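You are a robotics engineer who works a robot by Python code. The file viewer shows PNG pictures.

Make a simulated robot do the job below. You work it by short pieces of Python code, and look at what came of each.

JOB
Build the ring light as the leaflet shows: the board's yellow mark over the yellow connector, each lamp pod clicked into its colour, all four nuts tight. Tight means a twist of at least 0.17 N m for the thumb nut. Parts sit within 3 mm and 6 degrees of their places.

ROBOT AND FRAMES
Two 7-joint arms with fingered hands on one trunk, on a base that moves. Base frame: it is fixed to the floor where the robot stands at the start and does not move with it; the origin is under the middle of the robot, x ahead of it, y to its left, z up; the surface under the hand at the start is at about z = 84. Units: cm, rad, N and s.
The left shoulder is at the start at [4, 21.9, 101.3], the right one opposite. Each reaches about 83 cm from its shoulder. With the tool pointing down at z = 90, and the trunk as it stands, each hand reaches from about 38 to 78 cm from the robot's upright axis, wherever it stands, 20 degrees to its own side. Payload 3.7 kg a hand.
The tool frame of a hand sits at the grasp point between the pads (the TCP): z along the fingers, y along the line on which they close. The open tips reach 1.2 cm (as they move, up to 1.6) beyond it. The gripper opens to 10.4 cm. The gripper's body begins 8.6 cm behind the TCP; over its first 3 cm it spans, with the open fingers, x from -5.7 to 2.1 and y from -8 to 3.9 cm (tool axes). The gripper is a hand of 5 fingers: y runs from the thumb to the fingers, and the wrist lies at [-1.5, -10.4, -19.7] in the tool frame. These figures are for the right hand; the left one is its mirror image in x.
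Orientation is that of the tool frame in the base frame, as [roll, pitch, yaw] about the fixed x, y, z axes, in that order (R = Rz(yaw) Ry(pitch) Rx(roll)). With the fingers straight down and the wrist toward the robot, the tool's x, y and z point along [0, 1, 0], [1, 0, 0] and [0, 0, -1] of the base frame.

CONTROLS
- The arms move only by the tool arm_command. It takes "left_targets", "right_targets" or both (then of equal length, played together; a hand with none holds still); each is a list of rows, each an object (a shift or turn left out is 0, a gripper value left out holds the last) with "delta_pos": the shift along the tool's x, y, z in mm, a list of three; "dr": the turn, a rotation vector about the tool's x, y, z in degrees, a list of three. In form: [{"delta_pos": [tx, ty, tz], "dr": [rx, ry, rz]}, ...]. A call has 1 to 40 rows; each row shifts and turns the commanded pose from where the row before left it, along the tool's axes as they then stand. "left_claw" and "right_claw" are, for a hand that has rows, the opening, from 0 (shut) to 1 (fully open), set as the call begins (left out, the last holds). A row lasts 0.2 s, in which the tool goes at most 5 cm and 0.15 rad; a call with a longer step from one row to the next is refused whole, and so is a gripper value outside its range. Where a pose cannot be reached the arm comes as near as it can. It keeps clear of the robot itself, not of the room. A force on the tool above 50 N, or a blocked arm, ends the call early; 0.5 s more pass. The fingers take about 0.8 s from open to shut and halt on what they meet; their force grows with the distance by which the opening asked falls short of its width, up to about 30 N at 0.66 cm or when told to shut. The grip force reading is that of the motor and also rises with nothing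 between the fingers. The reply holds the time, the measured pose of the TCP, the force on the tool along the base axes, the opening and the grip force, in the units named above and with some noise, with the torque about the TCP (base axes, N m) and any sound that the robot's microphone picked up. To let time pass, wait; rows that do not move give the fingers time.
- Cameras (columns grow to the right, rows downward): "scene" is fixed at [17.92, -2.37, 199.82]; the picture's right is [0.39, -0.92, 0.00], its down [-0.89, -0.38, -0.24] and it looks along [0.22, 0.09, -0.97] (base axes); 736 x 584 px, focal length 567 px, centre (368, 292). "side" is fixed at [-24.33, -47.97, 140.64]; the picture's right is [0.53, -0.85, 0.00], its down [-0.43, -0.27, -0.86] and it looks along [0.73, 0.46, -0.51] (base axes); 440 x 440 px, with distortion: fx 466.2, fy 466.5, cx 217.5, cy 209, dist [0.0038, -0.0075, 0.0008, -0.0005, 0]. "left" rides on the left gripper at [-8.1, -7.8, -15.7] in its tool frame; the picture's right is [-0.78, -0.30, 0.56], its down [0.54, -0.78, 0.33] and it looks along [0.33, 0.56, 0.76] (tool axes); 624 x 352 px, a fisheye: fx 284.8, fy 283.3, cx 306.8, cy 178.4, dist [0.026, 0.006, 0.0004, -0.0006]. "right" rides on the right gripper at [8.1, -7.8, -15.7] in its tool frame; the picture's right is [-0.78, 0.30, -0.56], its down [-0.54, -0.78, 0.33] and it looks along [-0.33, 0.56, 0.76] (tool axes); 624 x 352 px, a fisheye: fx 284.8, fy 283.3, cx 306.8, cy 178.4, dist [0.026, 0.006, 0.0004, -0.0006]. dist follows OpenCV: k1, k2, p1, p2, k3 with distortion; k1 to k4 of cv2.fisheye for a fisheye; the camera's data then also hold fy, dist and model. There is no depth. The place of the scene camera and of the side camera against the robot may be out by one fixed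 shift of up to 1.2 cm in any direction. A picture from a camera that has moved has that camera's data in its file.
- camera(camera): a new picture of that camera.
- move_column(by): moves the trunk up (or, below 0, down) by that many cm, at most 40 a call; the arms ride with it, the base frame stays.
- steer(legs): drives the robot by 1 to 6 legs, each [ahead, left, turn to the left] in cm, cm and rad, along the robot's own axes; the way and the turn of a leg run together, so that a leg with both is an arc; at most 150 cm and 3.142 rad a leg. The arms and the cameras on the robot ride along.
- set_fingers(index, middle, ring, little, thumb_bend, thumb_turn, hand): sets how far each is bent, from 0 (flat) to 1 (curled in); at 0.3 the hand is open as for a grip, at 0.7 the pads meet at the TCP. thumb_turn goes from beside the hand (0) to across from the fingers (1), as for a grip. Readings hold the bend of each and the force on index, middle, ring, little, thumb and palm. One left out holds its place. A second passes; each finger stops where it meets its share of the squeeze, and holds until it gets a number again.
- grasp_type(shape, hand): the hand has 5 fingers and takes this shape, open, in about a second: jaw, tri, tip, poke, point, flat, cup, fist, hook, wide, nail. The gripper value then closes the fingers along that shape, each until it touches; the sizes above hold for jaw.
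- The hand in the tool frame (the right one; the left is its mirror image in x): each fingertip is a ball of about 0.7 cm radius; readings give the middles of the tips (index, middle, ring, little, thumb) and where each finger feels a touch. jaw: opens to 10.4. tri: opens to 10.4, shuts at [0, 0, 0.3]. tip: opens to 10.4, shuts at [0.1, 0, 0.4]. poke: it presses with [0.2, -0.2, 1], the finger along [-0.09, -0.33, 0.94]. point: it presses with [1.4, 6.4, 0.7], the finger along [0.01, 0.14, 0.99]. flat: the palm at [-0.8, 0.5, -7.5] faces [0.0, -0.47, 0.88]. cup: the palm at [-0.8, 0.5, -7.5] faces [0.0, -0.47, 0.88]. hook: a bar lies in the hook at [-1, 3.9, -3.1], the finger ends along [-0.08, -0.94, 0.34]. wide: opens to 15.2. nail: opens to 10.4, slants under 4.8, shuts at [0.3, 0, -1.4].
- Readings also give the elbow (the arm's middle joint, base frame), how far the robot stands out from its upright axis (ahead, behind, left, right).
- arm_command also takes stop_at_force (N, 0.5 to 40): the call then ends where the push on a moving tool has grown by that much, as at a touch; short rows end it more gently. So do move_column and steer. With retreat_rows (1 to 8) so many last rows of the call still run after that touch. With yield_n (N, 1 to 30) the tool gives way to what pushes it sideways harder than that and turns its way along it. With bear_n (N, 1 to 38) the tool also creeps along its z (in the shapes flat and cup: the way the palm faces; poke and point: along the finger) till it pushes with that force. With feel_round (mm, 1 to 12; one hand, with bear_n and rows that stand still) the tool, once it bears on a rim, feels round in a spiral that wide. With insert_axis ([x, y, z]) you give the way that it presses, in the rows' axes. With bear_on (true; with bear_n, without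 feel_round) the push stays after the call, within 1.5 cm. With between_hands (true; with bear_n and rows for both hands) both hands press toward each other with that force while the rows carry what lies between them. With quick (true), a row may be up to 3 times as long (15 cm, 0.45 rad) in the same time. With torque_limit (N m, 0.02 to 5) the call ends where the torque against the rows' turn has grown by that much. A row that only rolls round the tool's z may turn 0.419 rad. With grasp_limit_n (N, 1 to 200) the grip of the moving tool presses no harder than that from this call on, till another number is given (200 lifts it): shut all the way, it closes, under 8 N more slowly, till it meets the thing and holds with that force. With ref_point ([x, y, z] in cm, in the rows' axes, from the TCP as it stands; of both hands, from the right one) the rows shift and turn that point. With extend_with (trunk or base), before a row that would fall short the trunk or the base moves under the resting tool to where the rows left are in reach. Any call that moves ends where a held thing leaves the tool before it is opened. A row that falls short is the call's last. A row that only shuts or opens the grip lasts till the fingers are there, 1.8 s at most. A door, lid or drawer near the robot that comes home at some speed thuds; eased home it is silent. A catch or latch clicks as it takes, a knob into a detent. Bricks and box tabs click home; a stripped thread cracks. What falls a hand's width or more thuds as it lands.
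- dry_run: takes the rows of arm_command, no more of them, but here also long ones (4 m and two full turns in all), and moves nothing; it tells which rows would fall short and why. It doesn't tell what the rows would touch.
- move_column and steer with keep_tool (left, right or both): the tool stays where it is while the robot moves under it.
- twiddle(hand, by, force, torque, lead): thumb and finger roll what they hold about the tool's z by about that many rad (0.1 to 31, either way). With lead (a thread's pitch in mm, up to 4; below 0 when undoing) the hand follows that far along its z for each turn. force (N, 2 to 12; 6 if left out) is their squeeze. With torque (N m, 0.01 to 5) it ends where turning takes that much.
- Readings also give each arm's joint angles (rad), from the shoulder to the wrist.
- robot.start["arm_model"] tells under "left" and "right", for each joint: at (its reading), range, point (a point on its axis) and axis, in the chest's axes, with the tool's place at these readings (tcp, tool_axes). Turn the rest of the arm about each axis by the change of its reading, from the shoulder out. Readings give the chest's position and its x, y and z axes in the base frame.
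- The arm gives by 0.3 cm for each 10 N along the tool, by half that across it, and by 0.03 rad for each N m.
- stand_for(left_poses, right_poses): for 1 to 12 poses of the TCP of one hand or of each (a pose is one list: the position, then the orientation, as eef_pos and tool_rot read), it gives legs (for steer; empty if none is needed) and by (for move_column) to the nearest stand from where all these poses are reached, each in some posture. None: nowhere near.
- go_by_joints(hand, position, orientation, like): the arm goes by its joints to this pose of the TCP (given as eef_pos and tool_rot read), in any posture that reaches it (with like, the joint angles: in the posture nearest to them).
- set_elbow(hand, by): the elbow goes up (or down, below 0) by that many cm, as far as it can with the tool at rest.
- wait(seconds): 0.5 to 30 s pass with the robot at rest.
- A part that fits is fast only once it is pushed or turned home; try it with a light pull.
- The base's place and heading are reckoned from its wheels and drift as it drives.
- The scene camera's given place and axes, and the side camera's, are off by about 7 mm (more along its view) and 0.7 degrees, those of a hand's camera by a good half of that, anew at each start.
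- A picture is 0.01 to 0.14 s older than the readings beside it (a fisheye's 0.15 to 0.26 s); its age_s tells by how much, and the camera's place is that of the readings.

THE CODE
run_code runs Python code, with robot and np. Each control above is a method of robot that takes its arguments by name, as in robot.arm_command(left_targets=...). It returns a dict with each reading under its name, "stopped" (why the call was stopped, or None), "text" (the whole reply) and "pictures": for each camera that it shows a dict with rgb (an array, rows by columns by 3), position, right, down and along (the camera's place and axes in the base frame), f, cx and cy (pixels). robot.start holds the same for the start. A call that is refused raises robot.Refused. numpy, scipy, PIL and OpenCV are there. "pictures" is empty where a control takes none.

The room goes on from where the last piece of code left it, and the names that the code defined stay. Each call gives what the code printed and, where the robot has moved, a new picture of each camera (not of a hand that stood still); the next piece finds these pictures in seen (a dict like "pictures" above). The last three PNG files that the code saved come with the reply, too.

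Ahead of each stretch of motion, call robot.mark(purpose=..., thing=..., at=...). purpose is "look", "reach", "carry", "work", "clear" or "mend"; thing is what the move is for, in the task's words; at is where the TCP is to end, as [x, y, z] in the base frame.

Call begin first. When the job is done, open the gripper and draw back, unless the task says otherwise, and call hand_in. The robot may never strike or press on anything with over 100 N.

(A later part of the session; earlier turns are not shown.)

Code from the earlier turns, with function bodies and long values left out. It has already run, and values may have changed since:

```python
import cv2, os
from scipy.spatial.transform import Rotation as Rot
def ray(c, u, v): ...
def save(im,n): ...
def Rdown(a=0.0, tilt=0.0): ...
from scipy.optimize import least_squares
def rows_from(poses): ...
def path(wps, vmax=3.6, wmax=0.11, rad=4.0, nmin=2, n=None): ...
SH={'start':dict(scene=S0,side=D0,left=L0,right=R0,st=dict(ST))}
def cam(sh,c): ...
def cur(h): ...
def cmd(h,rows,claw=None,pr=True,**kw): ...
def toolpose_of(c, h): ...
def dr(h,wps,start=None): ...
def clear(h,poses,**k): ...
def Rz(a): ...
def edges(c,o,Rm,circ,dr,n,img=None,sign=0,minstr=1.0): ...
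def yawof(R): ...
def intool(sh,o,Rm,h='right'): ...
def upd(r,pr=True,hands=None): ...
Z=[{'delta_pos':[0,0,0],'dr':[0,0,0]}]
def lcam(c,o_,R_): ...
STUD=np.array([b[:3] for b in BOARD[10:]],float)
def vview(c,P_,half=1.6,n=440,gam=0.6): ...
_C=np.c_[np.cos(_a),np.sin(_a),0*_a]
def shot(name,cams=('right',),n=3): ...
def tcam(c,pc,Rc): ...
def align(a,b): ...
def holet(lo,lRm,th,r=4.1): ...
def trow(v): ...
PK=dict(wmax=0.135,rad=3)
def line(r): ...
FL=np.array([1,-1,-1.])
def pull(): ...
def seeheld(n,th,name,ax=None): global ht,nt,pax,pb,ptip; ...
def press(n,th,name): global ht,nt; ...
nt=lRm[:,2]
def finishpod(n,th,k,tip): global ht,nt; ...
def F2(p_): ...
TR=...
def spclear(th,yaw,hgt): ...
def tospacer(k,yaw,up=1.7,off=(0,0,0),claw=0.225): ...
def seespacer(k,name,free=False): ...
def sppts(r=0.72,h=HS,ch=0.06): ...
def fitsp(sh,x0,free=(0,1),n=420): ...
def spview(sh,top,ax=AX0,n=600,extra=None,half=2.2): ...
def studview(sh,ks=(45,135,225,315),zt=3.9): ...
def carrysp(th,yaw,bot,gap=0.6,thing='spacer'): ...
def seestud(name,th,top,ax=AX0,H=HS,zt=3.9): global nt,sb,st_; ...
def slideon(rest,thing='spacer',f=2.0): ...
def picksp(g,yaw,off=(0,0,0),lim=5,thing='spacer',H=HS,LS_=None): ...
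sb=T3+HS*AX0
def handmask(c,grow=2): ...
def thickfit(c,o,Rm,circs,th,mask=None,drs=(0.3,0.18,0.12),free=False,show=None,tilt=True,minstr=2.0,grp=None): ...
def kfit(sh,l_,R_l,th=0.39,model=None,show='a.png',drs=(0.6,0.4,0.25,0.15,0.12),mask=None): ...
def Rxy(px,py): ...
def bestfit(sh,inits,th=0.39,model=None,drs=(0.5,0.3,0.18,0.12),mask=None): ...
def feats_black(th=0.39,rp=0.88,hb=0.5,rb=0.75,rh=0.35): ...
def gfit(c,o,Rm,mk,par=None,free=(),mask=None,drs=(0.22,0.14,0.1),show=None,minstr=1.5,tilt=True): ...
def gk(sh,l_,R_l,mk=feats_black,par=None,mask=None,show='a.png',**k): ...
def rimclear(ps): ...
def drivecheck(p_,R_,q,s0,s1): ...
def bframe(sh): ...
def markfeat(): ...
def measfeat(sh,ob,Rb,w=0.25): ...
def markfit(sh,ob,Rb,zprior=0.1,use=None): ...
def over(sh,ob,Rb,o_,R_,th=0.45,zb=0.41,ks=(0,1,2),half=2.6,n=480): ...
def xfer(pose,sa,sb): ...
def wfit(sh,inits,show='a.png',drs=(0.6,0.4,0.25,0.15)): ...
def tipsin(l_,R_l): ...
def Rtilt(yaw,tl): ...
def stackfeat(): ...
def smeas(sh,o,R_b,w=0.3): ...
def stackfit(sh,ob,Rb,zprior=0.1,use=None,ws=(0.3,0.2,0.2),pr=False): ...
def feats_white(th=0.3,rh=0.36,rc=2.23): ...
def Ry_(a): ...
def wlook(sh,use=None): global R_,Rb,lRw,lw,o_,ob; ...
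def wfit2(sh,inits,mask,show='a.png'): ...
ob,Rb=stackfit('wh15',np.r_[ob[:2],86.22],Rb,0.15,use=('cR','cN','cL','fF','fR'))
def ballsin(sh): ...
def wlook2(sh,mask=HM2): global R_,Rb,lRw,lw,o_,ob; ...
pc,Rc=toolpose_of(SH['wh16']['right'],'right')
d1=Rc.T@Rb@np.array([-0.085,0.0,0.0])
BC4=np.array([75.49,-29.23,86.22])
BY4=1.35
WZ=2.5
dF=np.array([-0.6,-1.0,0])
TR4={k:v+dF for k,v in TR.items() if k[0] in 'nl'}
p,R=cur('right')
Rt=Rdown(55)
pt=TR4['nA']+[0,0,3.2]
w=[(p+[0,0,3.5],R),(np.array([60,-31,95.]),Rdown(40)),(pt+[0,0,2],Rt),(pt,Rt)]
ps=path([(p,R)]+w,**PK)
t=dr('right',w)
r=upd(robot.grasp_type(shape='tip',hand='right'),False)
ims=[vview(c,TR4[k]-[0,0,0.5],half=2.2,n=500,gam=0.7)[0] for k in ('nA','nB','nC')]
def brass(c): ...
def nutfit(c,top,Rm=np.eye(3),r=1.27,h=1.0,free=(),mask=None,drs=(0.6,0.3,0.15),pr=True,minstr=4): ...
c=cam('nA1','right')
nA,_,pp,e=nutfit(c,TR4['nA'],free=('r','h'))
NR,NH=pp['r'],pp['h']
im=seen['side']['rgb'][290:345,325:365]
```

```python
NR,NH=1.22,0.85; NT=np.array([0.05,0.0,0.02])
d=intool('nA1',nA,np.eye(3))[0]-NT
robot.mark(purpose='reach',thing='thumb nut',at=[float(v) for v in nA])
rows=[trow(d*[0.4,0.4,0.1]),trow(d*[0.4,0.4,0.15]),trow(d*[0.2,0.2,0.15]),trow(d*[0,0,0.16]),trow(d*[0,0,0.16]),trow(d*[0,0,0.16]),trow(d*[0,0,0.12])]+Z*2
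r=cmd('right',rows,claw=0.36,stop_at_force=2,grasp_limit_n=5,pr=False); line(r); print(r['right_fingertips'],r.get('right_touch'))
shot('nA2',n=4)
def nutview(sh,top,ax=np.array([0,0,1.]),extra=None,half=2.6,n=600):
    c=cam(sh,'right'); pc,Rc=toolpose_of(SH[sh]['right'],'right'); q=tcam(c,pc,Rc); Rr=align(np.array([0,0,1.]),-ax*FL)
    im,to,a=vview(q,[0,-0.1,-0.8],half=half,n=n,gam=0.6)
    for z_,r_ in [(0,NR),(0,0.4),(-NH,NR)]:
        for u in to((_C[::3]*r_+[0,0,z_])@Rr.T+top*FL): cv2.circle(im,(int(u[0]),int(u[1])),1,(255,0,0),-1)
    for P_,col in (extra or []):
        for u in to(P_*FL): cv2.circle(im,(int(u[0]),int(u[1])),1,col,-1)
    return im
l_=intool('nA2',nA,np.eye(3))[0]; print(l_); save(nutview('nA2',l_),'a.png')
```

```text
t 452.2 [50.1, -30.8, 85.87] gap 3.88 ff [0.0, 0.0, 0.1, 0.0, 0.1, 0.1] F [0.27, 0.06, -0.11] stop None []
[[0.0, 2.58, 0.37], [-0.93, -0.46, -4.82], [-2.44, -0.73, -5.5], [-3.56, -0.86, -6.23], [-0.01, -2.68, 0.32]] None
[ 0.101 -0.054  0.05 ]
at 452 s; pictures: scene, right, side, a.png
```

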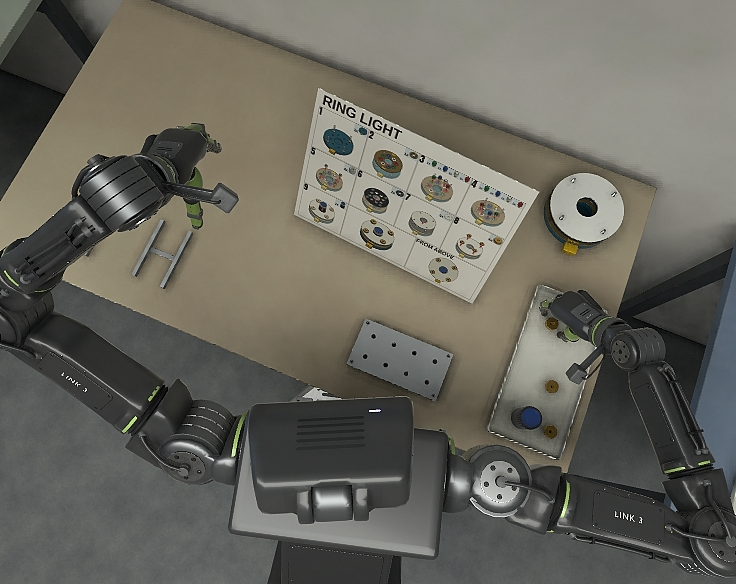

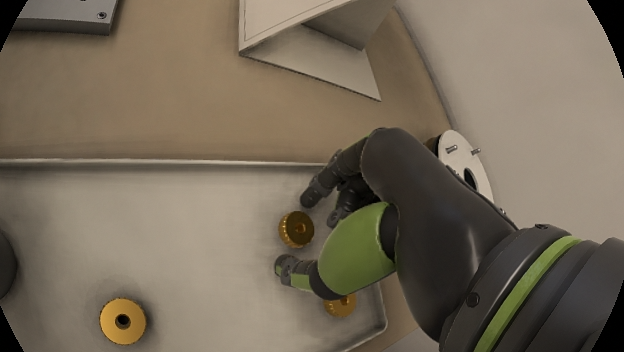

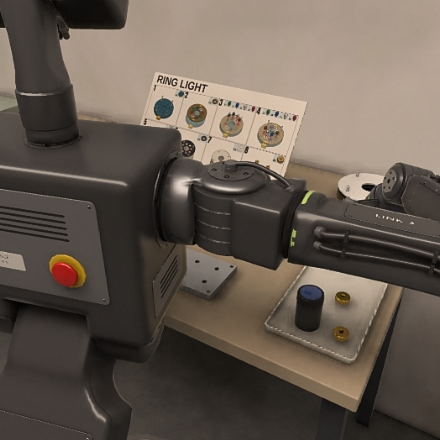

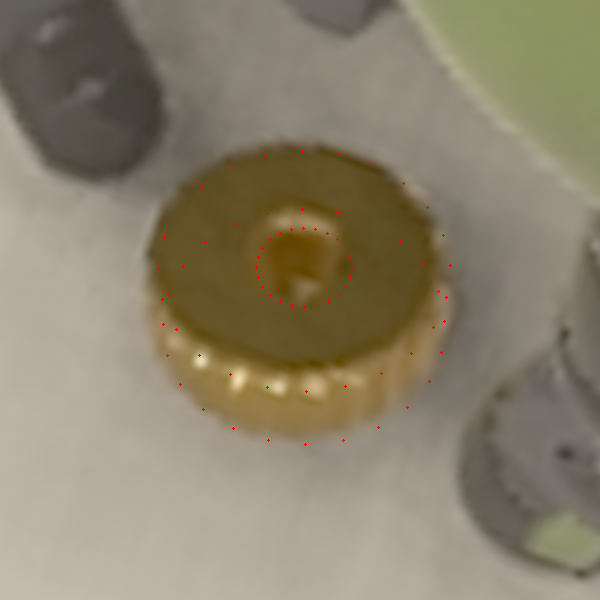

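```python
r=cmd('right',[trow([0.03,0,0.12])]+Z*5,claw=0.0,grasp_limit_n=5,pr=False); line(r); print(r['right_fingertips'],r.get('right_touch'))
robot.mark(purpose='carry',thing='thumb nut',at=[50.1,-30.8,88.5])
if r['right_finger forces'][0]>2:
    r=cmd('right',[trow([0,0,-0.5]),trow([0,0,-0.8]),trow([0,0,-0.8]),trow([0,0,-0.5])]+Z*2,pr=False); line(r); print(r['right_fingertips'],r.get('right_touch'))
shot('nA3',n=4); save(nutview('nA3',np.array([0.05,0,0.0])),'a.png')
```

```text
t 453.9 [50.2, -30.91, 85.74] gap 2.08 ff [4.7, 0.0, 0.0, 0.0, 4.7, 0.1] F [0.16, 0.21, 0.02] stop None []
[[-0.06, 1.75, 0.4], [-0.89, -0.33, -5.3], [-2.5, -0.74, -6.04], [-3.7, -0.74, -6.54], [-0.01, -1.66, 0.28]] [[0.15, 1.38, 0.34], None, None, None, [-0.12, -1.13, 0.28]]
t 455.2 [50.21, -30.8, 88.26] gap 2.1 ff [4.6, 0.1, 0.0, 0.0, 4.6, 0.0] F [0.27, -0.01, -0.05] stop None []
[[-0.06, 1.75, 0.4], [-0.84, -0.29, -5.74], [-2.43, -0.61, -6.38], [-3.62, -0.63, -6.93], [-0.01, -1.66, 0.28]] [[0.17, 1.3, 0.38], None, None, None, [-0.11, -1.15, 0.35]]
at 455 s; pictures: scene, right, side, a.png
```

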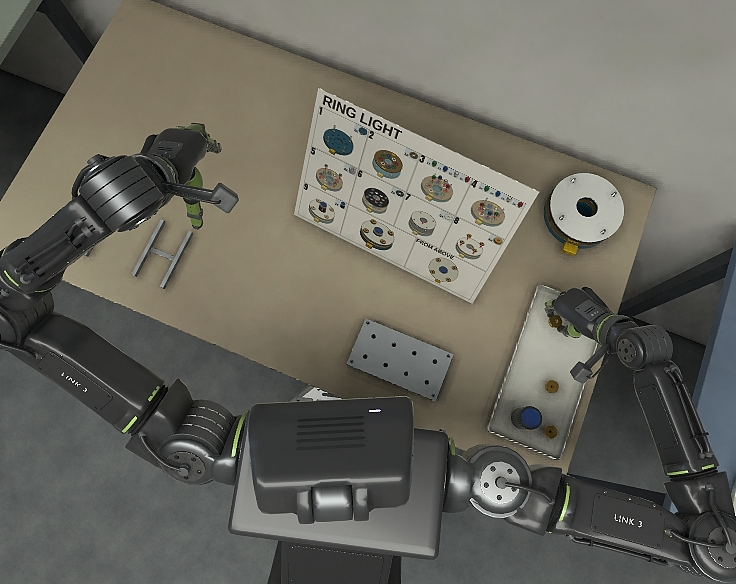

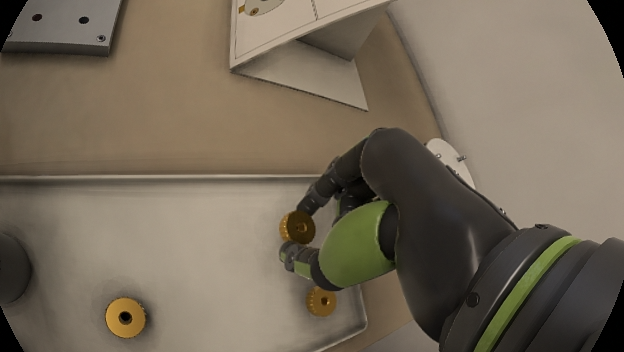

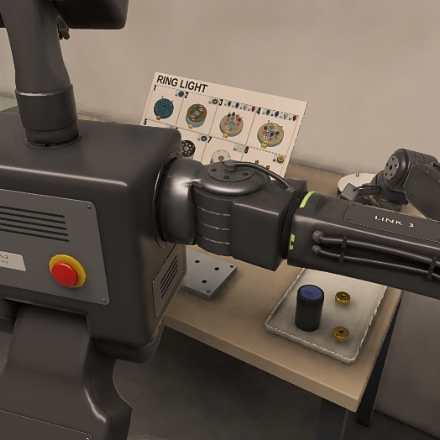

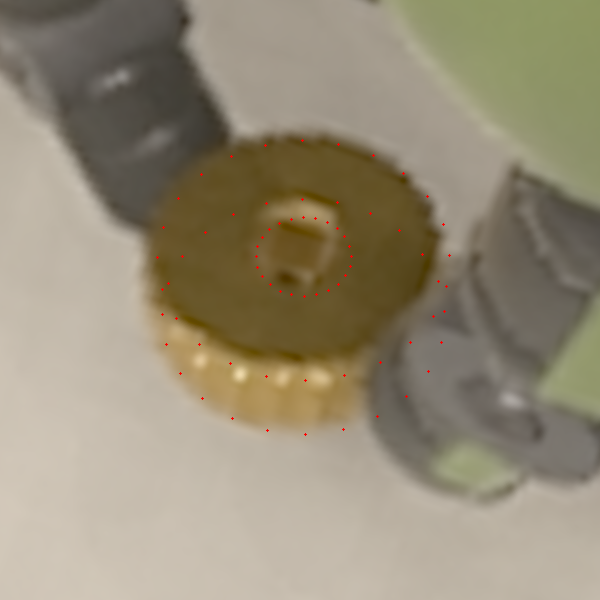

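```python
HT=np.zeros((352,624),np.uint8)
cv2.fillPoly(HT,[np.array([[292,204],[310,178],[336,150],[385,122],[624,122],[624,352],[330,352],[316,298],[286,280],[274,262],[275,222],[282,210]])],1); HT=HT>0
def feats_top(th=0.15,rc=2.23): return [dict(c=(0,0),z=0,r=7.59,s=-1,k='out',th=th),dict(c=(0,0),z=0,r=rc,s=1,k='all')]
def stud4(th): a=np.radians(th+BY4); return BC4+6.2*np.array([np.cos(a),np.sin(a),0])
NL=1.35
def nutin(sh,top0):
    c=cam(sh,'right'); pc,Rc=toolpose_of(SH[sh]['right'],'right')
    m=np.zeros((352,624),np.uint8); cv2.fillPoly(m,[np.array([[283,240],[300,238],[330,250],[330,290],[275,270]])],1)
    t_,Rm,pp,e=nutfit(c,pc+Rc@top0,r=NR,h=NH,mask=m>0,drs=(0.3,0.2,0.12),pr=False); return Rc.T@(t_-pc)
NTOP=nutin('nA3',np.array([0.03,0.09,0.0])); print(NTOP)
def carrynut(th,yaw,gap=0.6):
    Rt=Rdown(yaw); pt=stud4(th)+[0,0,3.95+gap]-Rt@(NTOP+[0,0,NL]); p,R=cur('right'); a0=np.degrees(np.arctan2(R[1,1],R[0,1]))%360
    mid=np.r_[0.45*p[:2]+0.55*pt[:2]+[0,-1.5],94.8]
    w=[(np.r_[p[:2]+0.1*(pt[:2]-p[:2]),92],R),(mid,Rdown(max(45,0.5*(a0+yaw)))),(pt+[0,0,2.5],Rt),(pt,Rt)]
    ps=path([(p,R)]+w,**PK); cl=clear('right',ps,gap=3); t=dr('right',w); print(len(ps),'hand',cl,t)
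    assert cl[0]>2.5 and t.startswith('every')
    robot.mark(purpose='carry',thing='thumb nut',at=[float(v) for v in pt])
    r=cmd('right',rows_from(ps)+Z*2,pr=False); line(r); print(r.get('right_touch'))
carrynut(135,58)
shot('nA4',n=4); c=cam('nA4','right')
o_,R_,i_=gfit(c,BC4+[0,0,WZ],Rz(BY4),feats_top,{},mask=HT,drs=(0.6,0.35,0.2,0.12),show='b.png',minstr=3); print(o_,R_[:,2],i_)
```

```text
[0.063 0.114 0.   ]
11 hand (10.5, 7, 5) every row is in reach
t 458.5 [70.98, -25.06, 92.19] gap 2.16 ff [4.4, 0.0, 0.0, 0.1, 4.3, 0.0] F [0.12, -0.04, -0.38] stop None []
[[0.08, 1.24, 0.36], None, None, None, [-0.12, -1.15, 0.26]]
[ 75.402 -29.343  88.945] [-0.027  0.004  1.   ] {'med': 0.007, 'inl': 46, 'n': 46, 'par': {}}
at 458 s; pictures: scene, right, side, b.png
```

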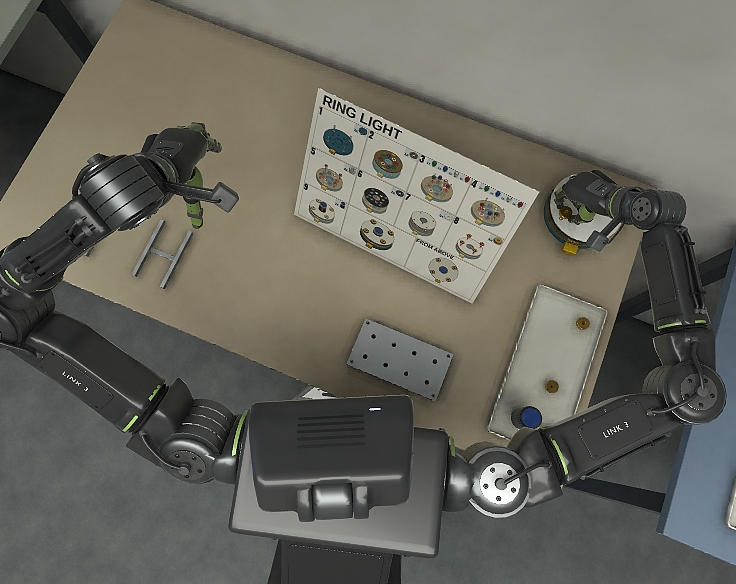

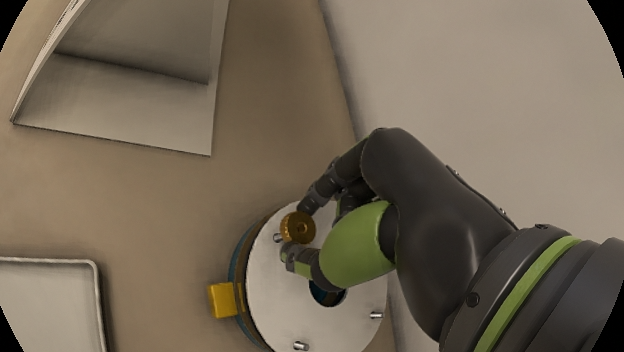

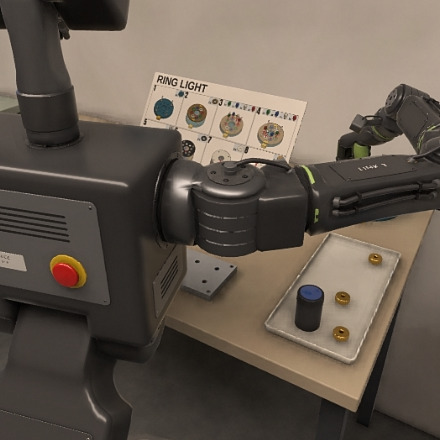

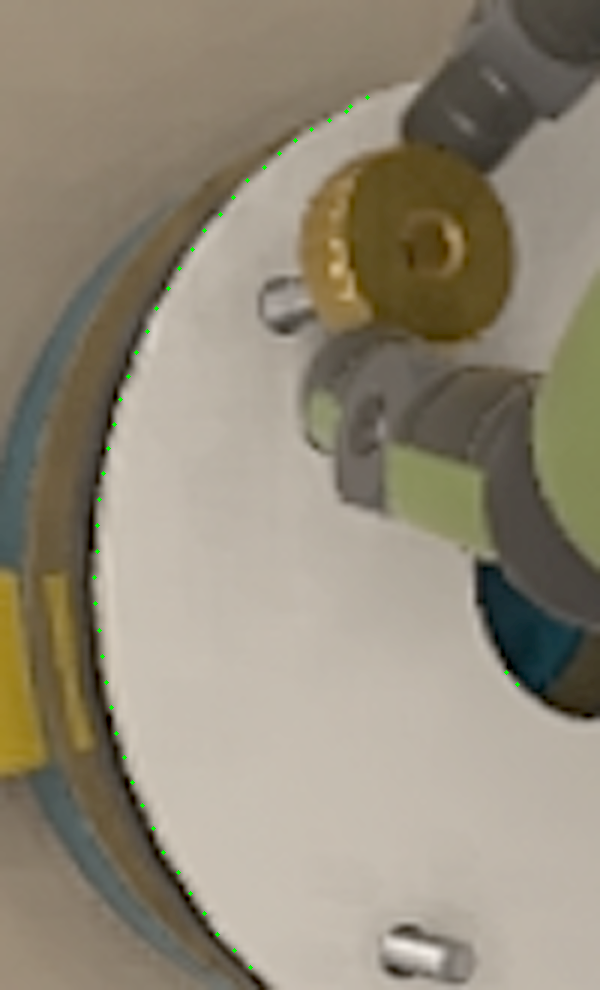

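```python
HT=np.zeros((352,624),np.uint8)
cv2.fillPoly(HT,[np.array([[293,206],[310,178],[336,148],[385,120],[624,120],[624,352],[446,352],[416,322],[396,274],[372,284],[345,293],[320,291],[281,273],[277,250],[280,238],[277,222],[284,210]])],1); HT=HT>0
def feats_top(th=0.15,rc=2.23):
    return [dict(c=(0,0),z=0,r=7.59,s=-1,k='out',th=th),dict(c=(0,0),z=0,r=rc,s=1,k='all')]+[dict(c=q[:2],z=0,r=0.37,s=1,k='near') for q in STUD]
def topfit(sh,show='b.png',mask=None,zfix=True):
    c=cam(sh,'right')
    o,Rm,i_=gfit(c,BC4+[0,0,WZ],Rz(BY4),feats_top,{},mask=HT if mask is None else mask,drs=(0.6,0.35,0.2),minstr=3,tilt=False)
    o,Rm,i_=gfit(c,o,Rm,feats_top,{},mask=HT if mask is None else mask,drs=(0.2,0.15),show=show,minstr=3,tilt=not zfix); print('top',o,'yaw %.2f'%yawof(Rm),Rm[:,2],i_['med'],i_['inl'],i_['n']); return o,Rm
def seenut(sh,th,top=None):
    global st_,nt,sb,o_,R_,NTOP
    if sh not in SH: shot(sh,n=4)
    o_,R_=topfit(sh); lo,lRm=intool(sh,o_,R_); nt=lRm[:,2]; st_=holet(lo,lRm,th,6.2)+1.45*nt
    NTOP=nutin(sh,NTOP) if top is None else top; sb=NTOP+[0,0,NL]
    print('nut top',NTOP,'stud tip',st_,nt,'miss',(st_-sb)-nt*((st_-sb)@nt),'height %.2f'%((sb-st_)@nt))
    Rr=align(np.array([0,0,-1.]),nt); ims=[nutview(sh,NTOP,extra=[(_C[::3]*0.3@Rr.T+st_,(0,255,0)),(_C[::3]*0.36@Rr.T+st_-1.45*nt,(0,255,0))],half=3.0)]
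    q=lcam(cam(sh,'right'),o_,R_); sm=[]
    for k in range(4):
        im,to,a=vview(q,STUD[k]+[0,0,0.7],half=1.3,n=300,gam=0.9)
        for u in to(np.vstack([_C[::5]*0.2+STUD[k]+[0,0,1.45],_C[::5]*0.36+STUD[k]])): cv2.circle(im,(int(u[0]),int(u[1])),1,(255,0,0),-1)
        sm.append(im)
    save(np.hstack([ims[0],np.vstack([np.hstack(sm[:2]),np.hstack(sm[2:])])]),'a.png')
seenut('nA4',135); topfit('nA4',zfix=False,show=None)
```

```text
top [ 75.369 -29.339  88.894] yaw 1.50 [0. 0. 1.] 0.017 91 106
nut top [0.022 0.124 0.   ] stud tip [ 0.071 -0.11   1.905] [-0.003 -0.001 -1.   ] miss [ 0.047 -0.234 -0.   ] height 0.56
top [ 75.386 -29.345  88.845] yaw 1.32 [0.001 0.006 1.   ] 0.015 89 105
at 458 s; pictures: b.png, a.png
```

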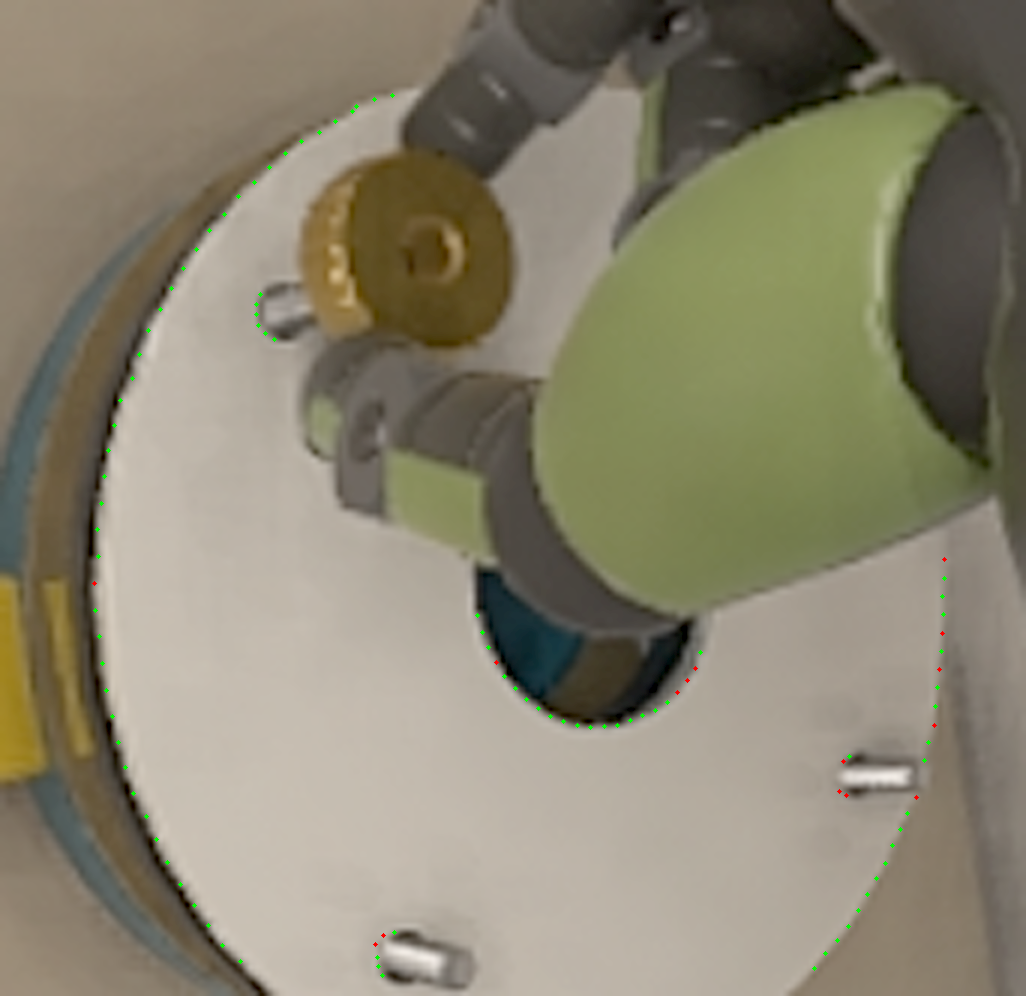

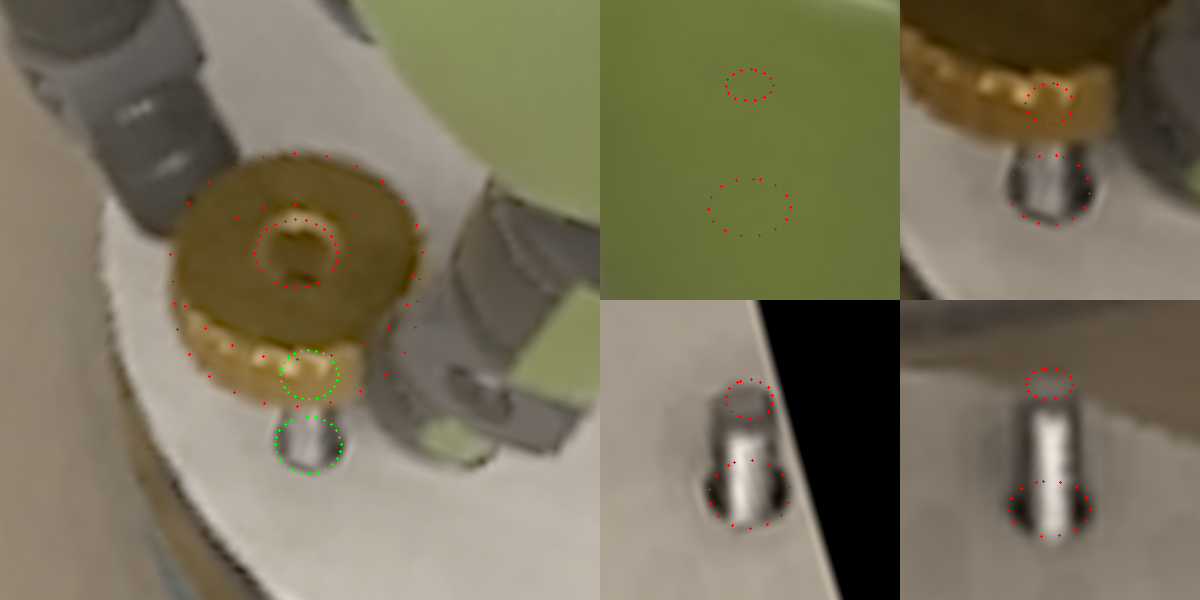

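```python
def feats_nut(r=1.2,h=0.85,rn=1.15):
    return [dict(c=(0,0),z=0,r=r,s=1,k='all')]
ims=[]
for sh in ('nA2','nA3','nA4'):
    c=cam(sh,'right'); pc,Rc=toolpose_of(SH[sh]['right'],'right'); q=tcam(c,pc,Rc)
    im,to,a=vview(q,[0,-0.1,-0.3],half=1.7,n=480,gam=0.7); ims.append(im)
    m=np.zeros((352,624),np.uint8); cv2.fillPoly(m,[np.array([[283,240],[300,238],[330,250],[330,290],[275,270]])],1); cv2.fillPoly(m,[np.array([[294,205],[315,190],[320,215],[305,217]])],1)
    t_,Rm,pp,e=nutfit(c,pc+Rc@NTOP,r=NR,h=NH,mask=(m>0) if sh!='nA2' else None,drs=(0.3,0.2,0.12),free=('a','b')); print(sh,Rc.T@(t_-pc),Rc.T@Rm[:,2])
    e=edges(c,pc+Rc@NTOP,np.eye(3),[0,0,0,1.17],0.25,60,sign=1,minstr=2); 
    if sh!='nA2': e=e[~(m>0)[np.round(e[:,1]).astype(int),np.round(e[:,0]).astype(int)]]
    d=ray(c,e[:,0],e[:,1])@Rc; cp=Rc.T@(c['position']-pc)
    def res(x):
        n=np.array([x[2],x[3],-1.]); n/=np.linalg.norm(n); t0=np.array([x[0],x[1],0]); Q=cp+d*(((t0-cp)@n)/(d@n))[:,None]; return np.linalg.norm(Q-t0,axis=1)-x[4]
    s_=least_squares(res,[0,0,0,0,1.17],loss='cauchy',f_scale=0.02); print('   top face',s_.x,np.median(np.abs(s_.fun)),len(e))
save(np.hstack(ims),'a.png')
```

```text
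nut [ 50.203 -30.638  85.762] r 1.220 h 0.85 med 0.013 48
nA2 [ 0.123  0.054 -0.001] [-0.008  0.041 -0.999]
   top face [ 0.099  0.078 -0.027  0.019  1.217] 0.014147800519571097 60
nut [ 50.239 -30.542  88.169] r 1.220 h 0.85 med 0.011 30
nA3 [ 0.065  0.118 -0.002] [ 0.007  0.023 -1.   ]
   top face [ 0.014  0.15  -0.082  0.028  1.279] 0.012811769635209691 37
nut [ 71.058 -24.927  92.25 ] r 1.220 h 0.85 med 0.009 29
nA4 [-0.018  0.109 -0.   ] [-0.071 -0.019 -0.997]
   top face [-0.027  0.163 -0.033  0.023  1.23 ] 0.010721519845597549 38
at 458 s; pictures: a.png
```

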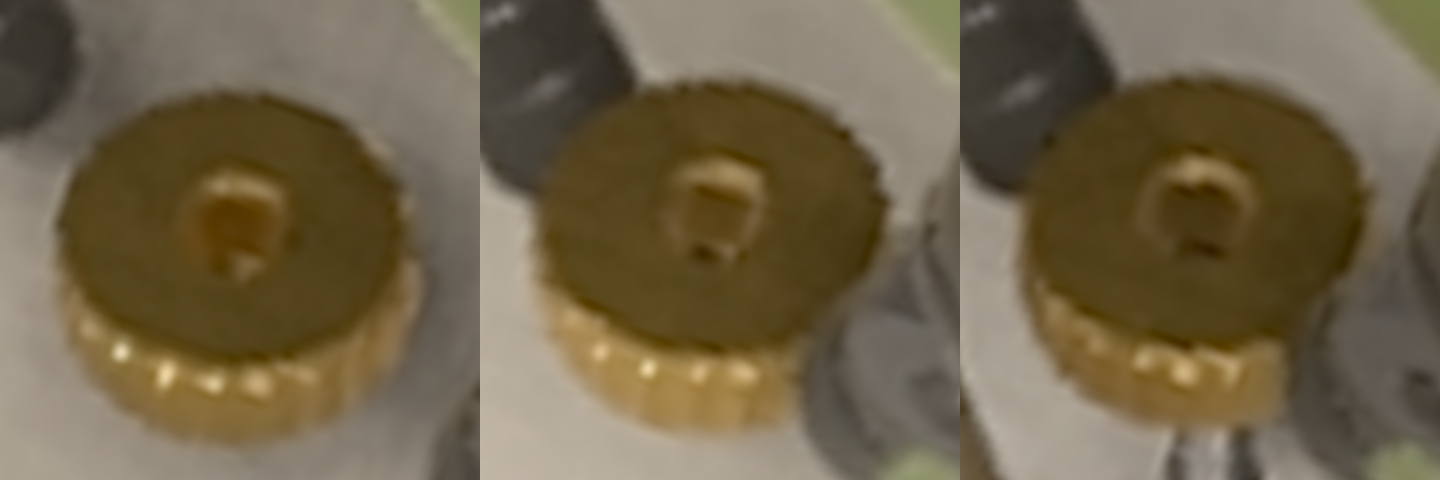

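```python
def seat(extra=0.6,f=2.0):
    miss=(st_-sb)-nt*((st_-sb)@nt); hgt=(sb-st_)@nt; p,R=cur('right')
    robot.mark(purpose='carry',thing='thumb nut',at=[float(v) for v in p+R@(miss-nt*(hgt+0.2))])
    d1=max(hgt-0.25,0); n=int(np.ceil((hgt-d1+extra)/0.14)); rows=[trow(miss*0.5-nt*d1*0.5)]*2+[trow(-nt*(hgt-d1+extra)/n)]*n+Z
    r=cmd('right',rows,stop_at_force=f,pr=False); line(r); print(r.get('right_touch'),r['right_ft_torque'],'on by %.2f'%(p[2]-r['right_eef_pos'][2]-hgt)); return r
r=seat(); seenut('nA5',135)
```

```text
t 460.9 [70.8, -25.16, 91.34] gap 2.19 ff [4.8, 0.1, 0.1, 0.0, 4.6, 0.0] F [0.4, 0.6, 1.1] stop stopped in row 10 (right hand): the force on the tool changed by as much as was asked; the commanded pose now lies on the row's line, as far along as the tool got []
[[0.15, 1.26, 0.39], None, None, None, [-0.13, -1.29, 0.29]] [0.02, 0.0, 0.01] on by 0.29
top [ 75.373 -29.312  88.809] yaw 1.31 [0. 0. 1.] 0.015 82 97
nut top [-0.011  0.12   0.   ] stud tip [0.004 0.191 0.985] [-0.003 -0.001 -1.   ] miss [ 0.016  0.071 -0.   ] height -0.37
at 461 s; pictures: scene, right, side, b.png, a.png
```

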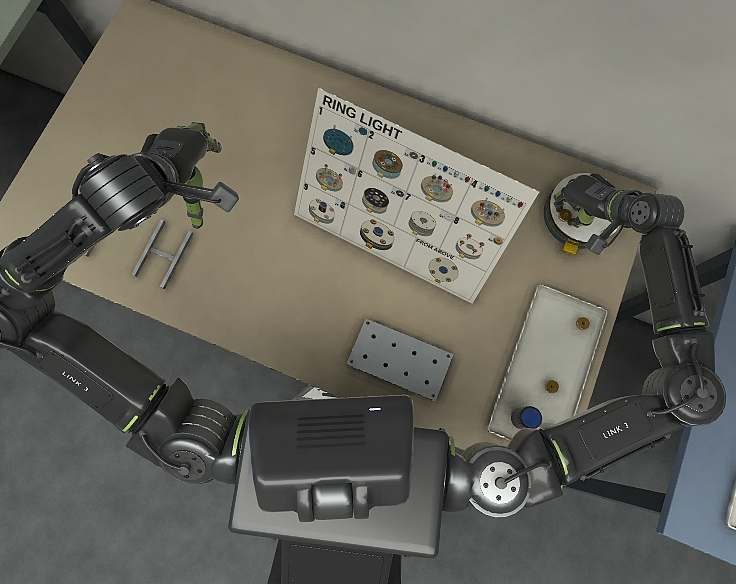

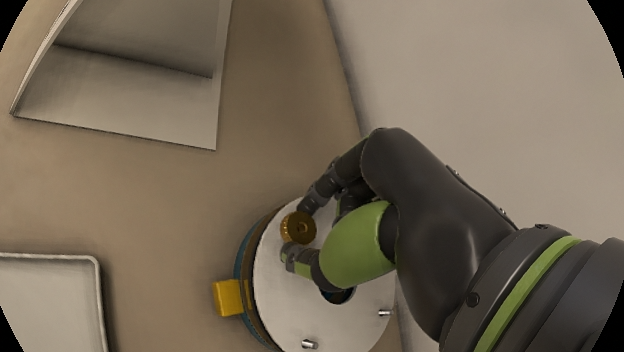

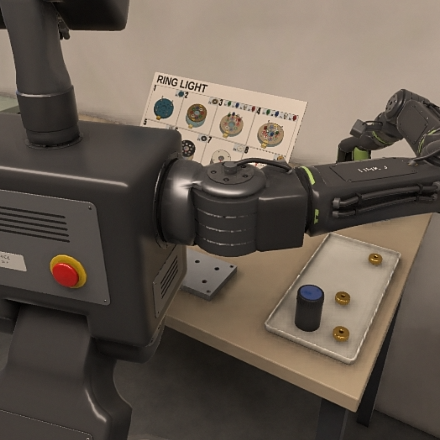

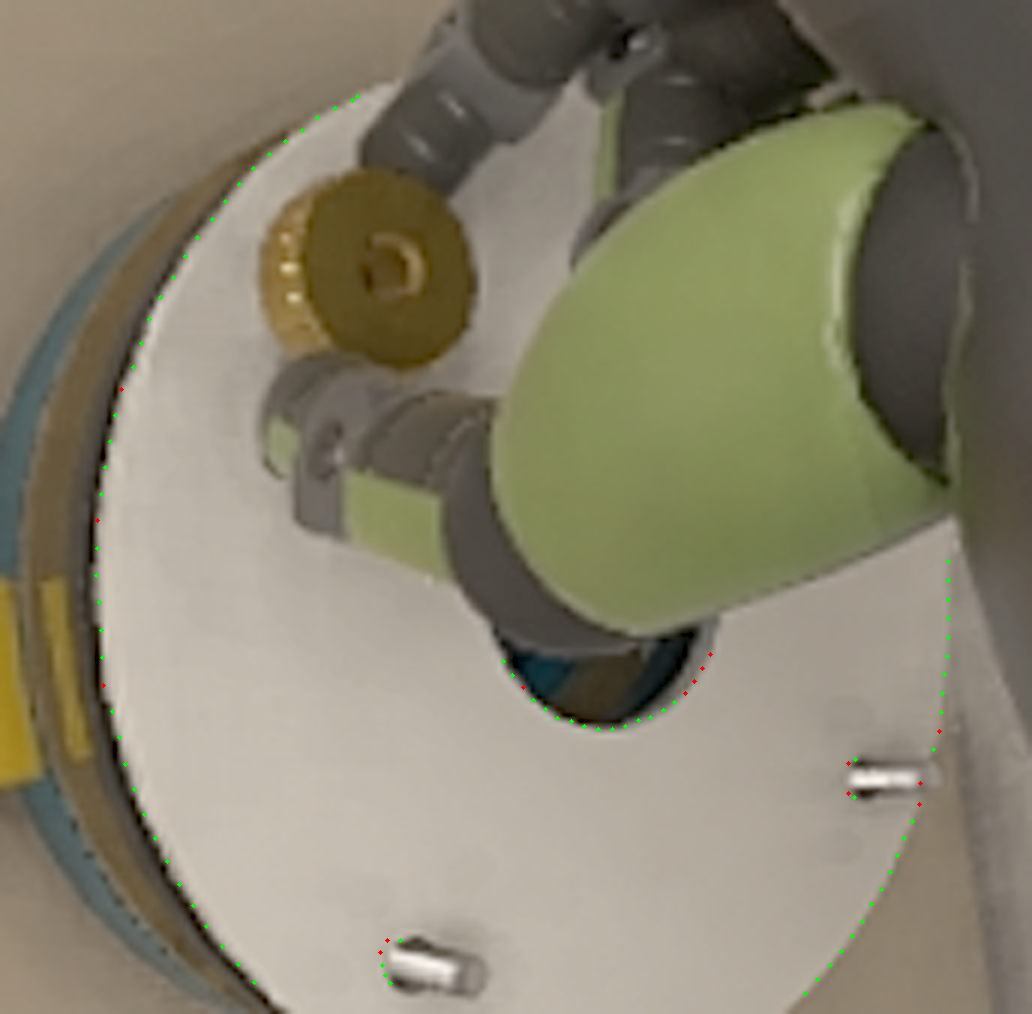

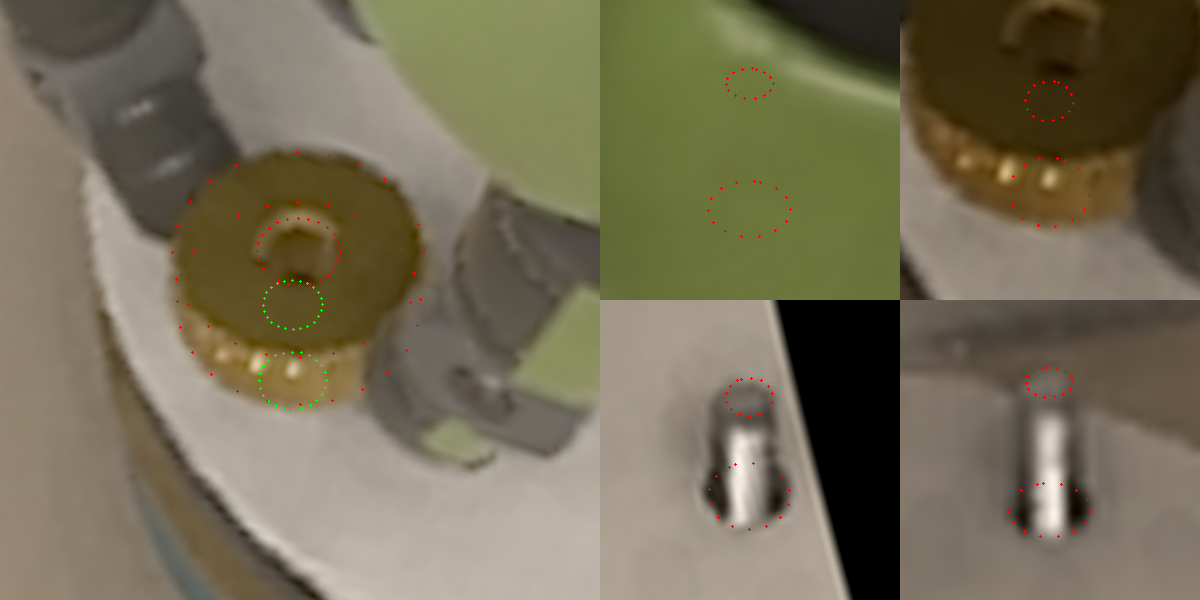

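```python
robot.mark(purpose='work',thing='thumb nut',at=[70.8,-25.16,90.3])
r=upd(robot.twiddle(hand='right',by=6.3,force=5,torque=0.1,lead=1.0),False); line(r); print(r['text'][-420:]); print([k for k in r if not k.startswith(('left','right'))]); print(r['right_fingertips'])
shot('nA6',n=4); o_,R_=topfit('nA6',show=None)
def nutz(sh,th,z0,show='a.png'):
    # height of the nut's top over the white disc, with the nut taken to be on the stud's axis
    c=cam(sh,'right'); g=holet(o_,R_,th,6.2); m=np.zeros((352,624),np.uint8); cv2.fillPoly(m,[np.array([[281,240],[300,238],[330,250],[330,290],[272,270]])],1)
    t_,Rm,pp,e=nutfit(c,g+[0,0,z0],r=NR,h=NH,mask=m>0,drs=(0.5,0.3,0.15),pr=False)
    v=t_-c['position']; s=((g-c['position'])[:2]@v[:2])/(v[:2]@v[:2]); q=c['position']+s*v
    pc,Rc=toolpose_of(SH[sh]['right'],'right'); l_=Rc.T@(q-pc); print('nut top over disc %.2f'%(q[2]-g[2]),'side miss %.2f'%np.linalg.norm((q-g)[:2]),'in tool',l_,'disc in tool z %.2f'%((Rc.T@(g-pc))[2]))
    if show: save(nutview(sh,l_,half=3.0),show)
    return q[2]-g[2],l_
nutz('nA5',135,2.4,None); h_,l_=nutz('nA6',135,2.3)
```

```text
t 529.5 [70.77, -25.2, 91.16] gap 4.07 ff [0.0, 0.0, 0.0, 0.0, 0.0, 0.1] F [-0.8, 0.1, -0.1] stop it turns too hard, or the strokes slip, at about 0.00 N m []
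361, 1.105, 2.028, -1.307, -1.084]
right_elbow: [41.41, -43.92, 109.08]
trunk travel left (down, up): [-34.5, 12.6]
robot x, y, heading: [7.62, -3.27, 0.26]
stands out: [61.8, 37.6, 53.9, 54.5]
chest position: [7.8, -3.23, 110.74]
chest axes: [[0.9658, 0.2591, -0.0019], [-0.2591, 0.9658, 0.0004], [0.002, 0.0001, 1.0]]
fingers rolled: 6.196
strokes: 11
stopped: it turns too hard, or the strokes slip, at about 0.00 N m
['stopped', 'text', 'time', 'trunk travel left (down, up)', 'robot x, y, heading', 'stands out', 'chest position', 'chest axes', 'fingers rolled', 'strokes', 'pictures']
[[0.02, 2.78, 0.46], [-0.82, -0.29, -4.67], [-2.47, -0.67, -5.49], [-3.68, -0.78, -6.15], [-0.02, -2.95, 0.33]]
top [ 75.516 -29.304  88.787] yaw 2.01 [0. 0. 1.] 0.015 81 94
nut top over disc 2.29 side miss 0.01 in tool [-0.092  0.204  0.165] disc in tool z 2.46
nut top over disc 2.29 side miss 0.38 in tool [-0.44  -0.144  0.085] disc in tool z 2.38
at 530 s; pictures: scene, right, side, a.png
```

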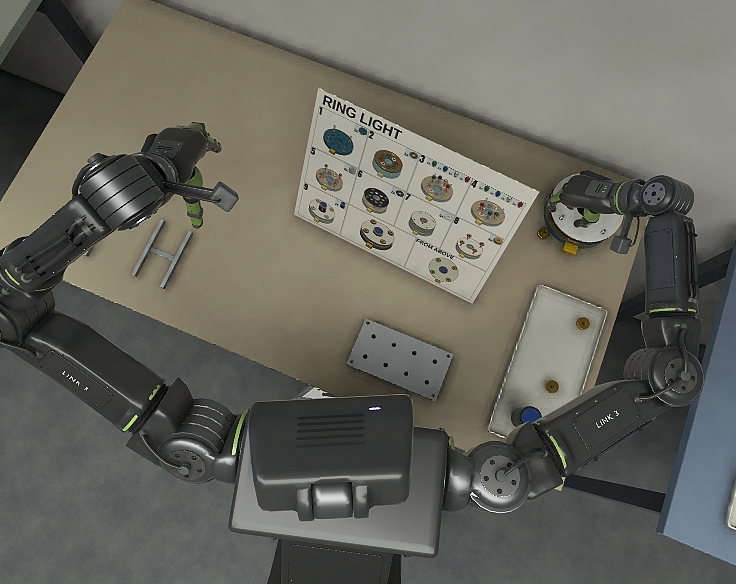

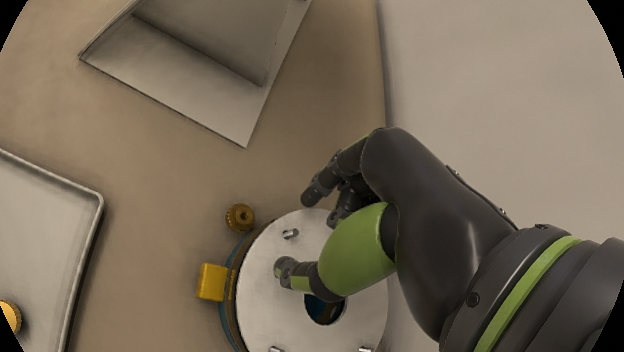

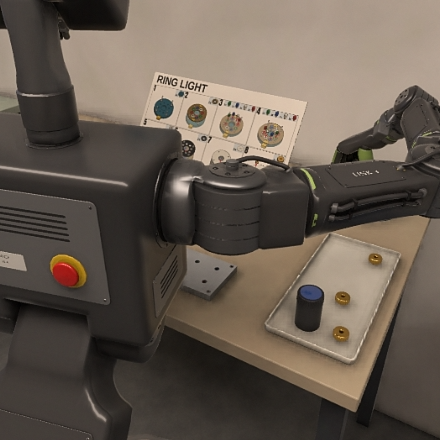

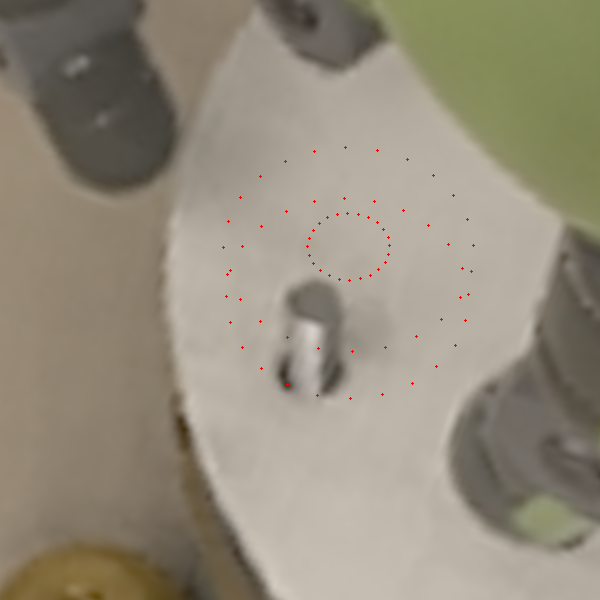

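```python
print(r['text'].split('right_eef_pos')[1][:900])
shot('fall1',cams=('right','scene','side'),n=5)
c=cam('fall1','right'); d=ray(c,np.array([240.]),np.array([216.]))[0]; g=c['position']+d*(85.0-c['position'][2])/d[2]; print(g,(g-o_)@R_,np.linalg.norm((g-o_)[:2]))
cs=cam('fall1','scene')
save(np.hstack([vview(c,g,half=2.5,n=700,gam=0.6)[0],cv2.resize(cs['rgb'][213:253,524:564],(700,700),interpolation=cv2.INTER_CUBIC)]),'a.png')
```

```text
: [70.77, -25.2, 91.16]
right_tool_rot: [3.137, 0.006, 2.937]
right_wrist_force: [-0.8, 0.1, -0.1]
right_ft_torque: [-0.03, -0.02, -0.01]
right_finger_gap: 4.07
right_grip_force: 0.1
right_shape: tip
right_bend: [0.54, 0.93, 0.95, 0.96, 0.54, 1.0]
right_finger forces: [0.0, 0.0, 0.0, 0.0, 0.0, 0.1]
right_fingertips: [[0.02, 2.78, 0.46], [-0.82, -0.29, -4.67], [-2.47, -0.67, -5.49], [-3.68, -0.78, -6.15], [-0.02, -2.95, 0.33]]
right_joint angles: [1.457, 1.016, -1.361, 1.105, 2.028, -1.307, -1.084]
right_elbow: [41.41, -43.92, 109.08]
trunk travel left (down, up): [-34.5, 12.6]
robot x, y, heading: [7.62, -3.27, 0.26]
stands out: [61.8, 37.6, 53.9, 54.5]
chest position: [7.8, -3.23, 110.74]
chest axes: [[0.9658, 0.2591, -0.0019], [-0.2591, 0.9658, 0.0004], [0.002, 0.0001, 1.0]]
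fingers rolled: 6.196
strokes: 11
stopped: it turns too hard, or the strokes slip, at about 0.00 N m
[ 68.302 -23.535  85.   ] [-7.007  6.019 -3.787] 9.236782697481932
at 530 s; pictures: a.png
```

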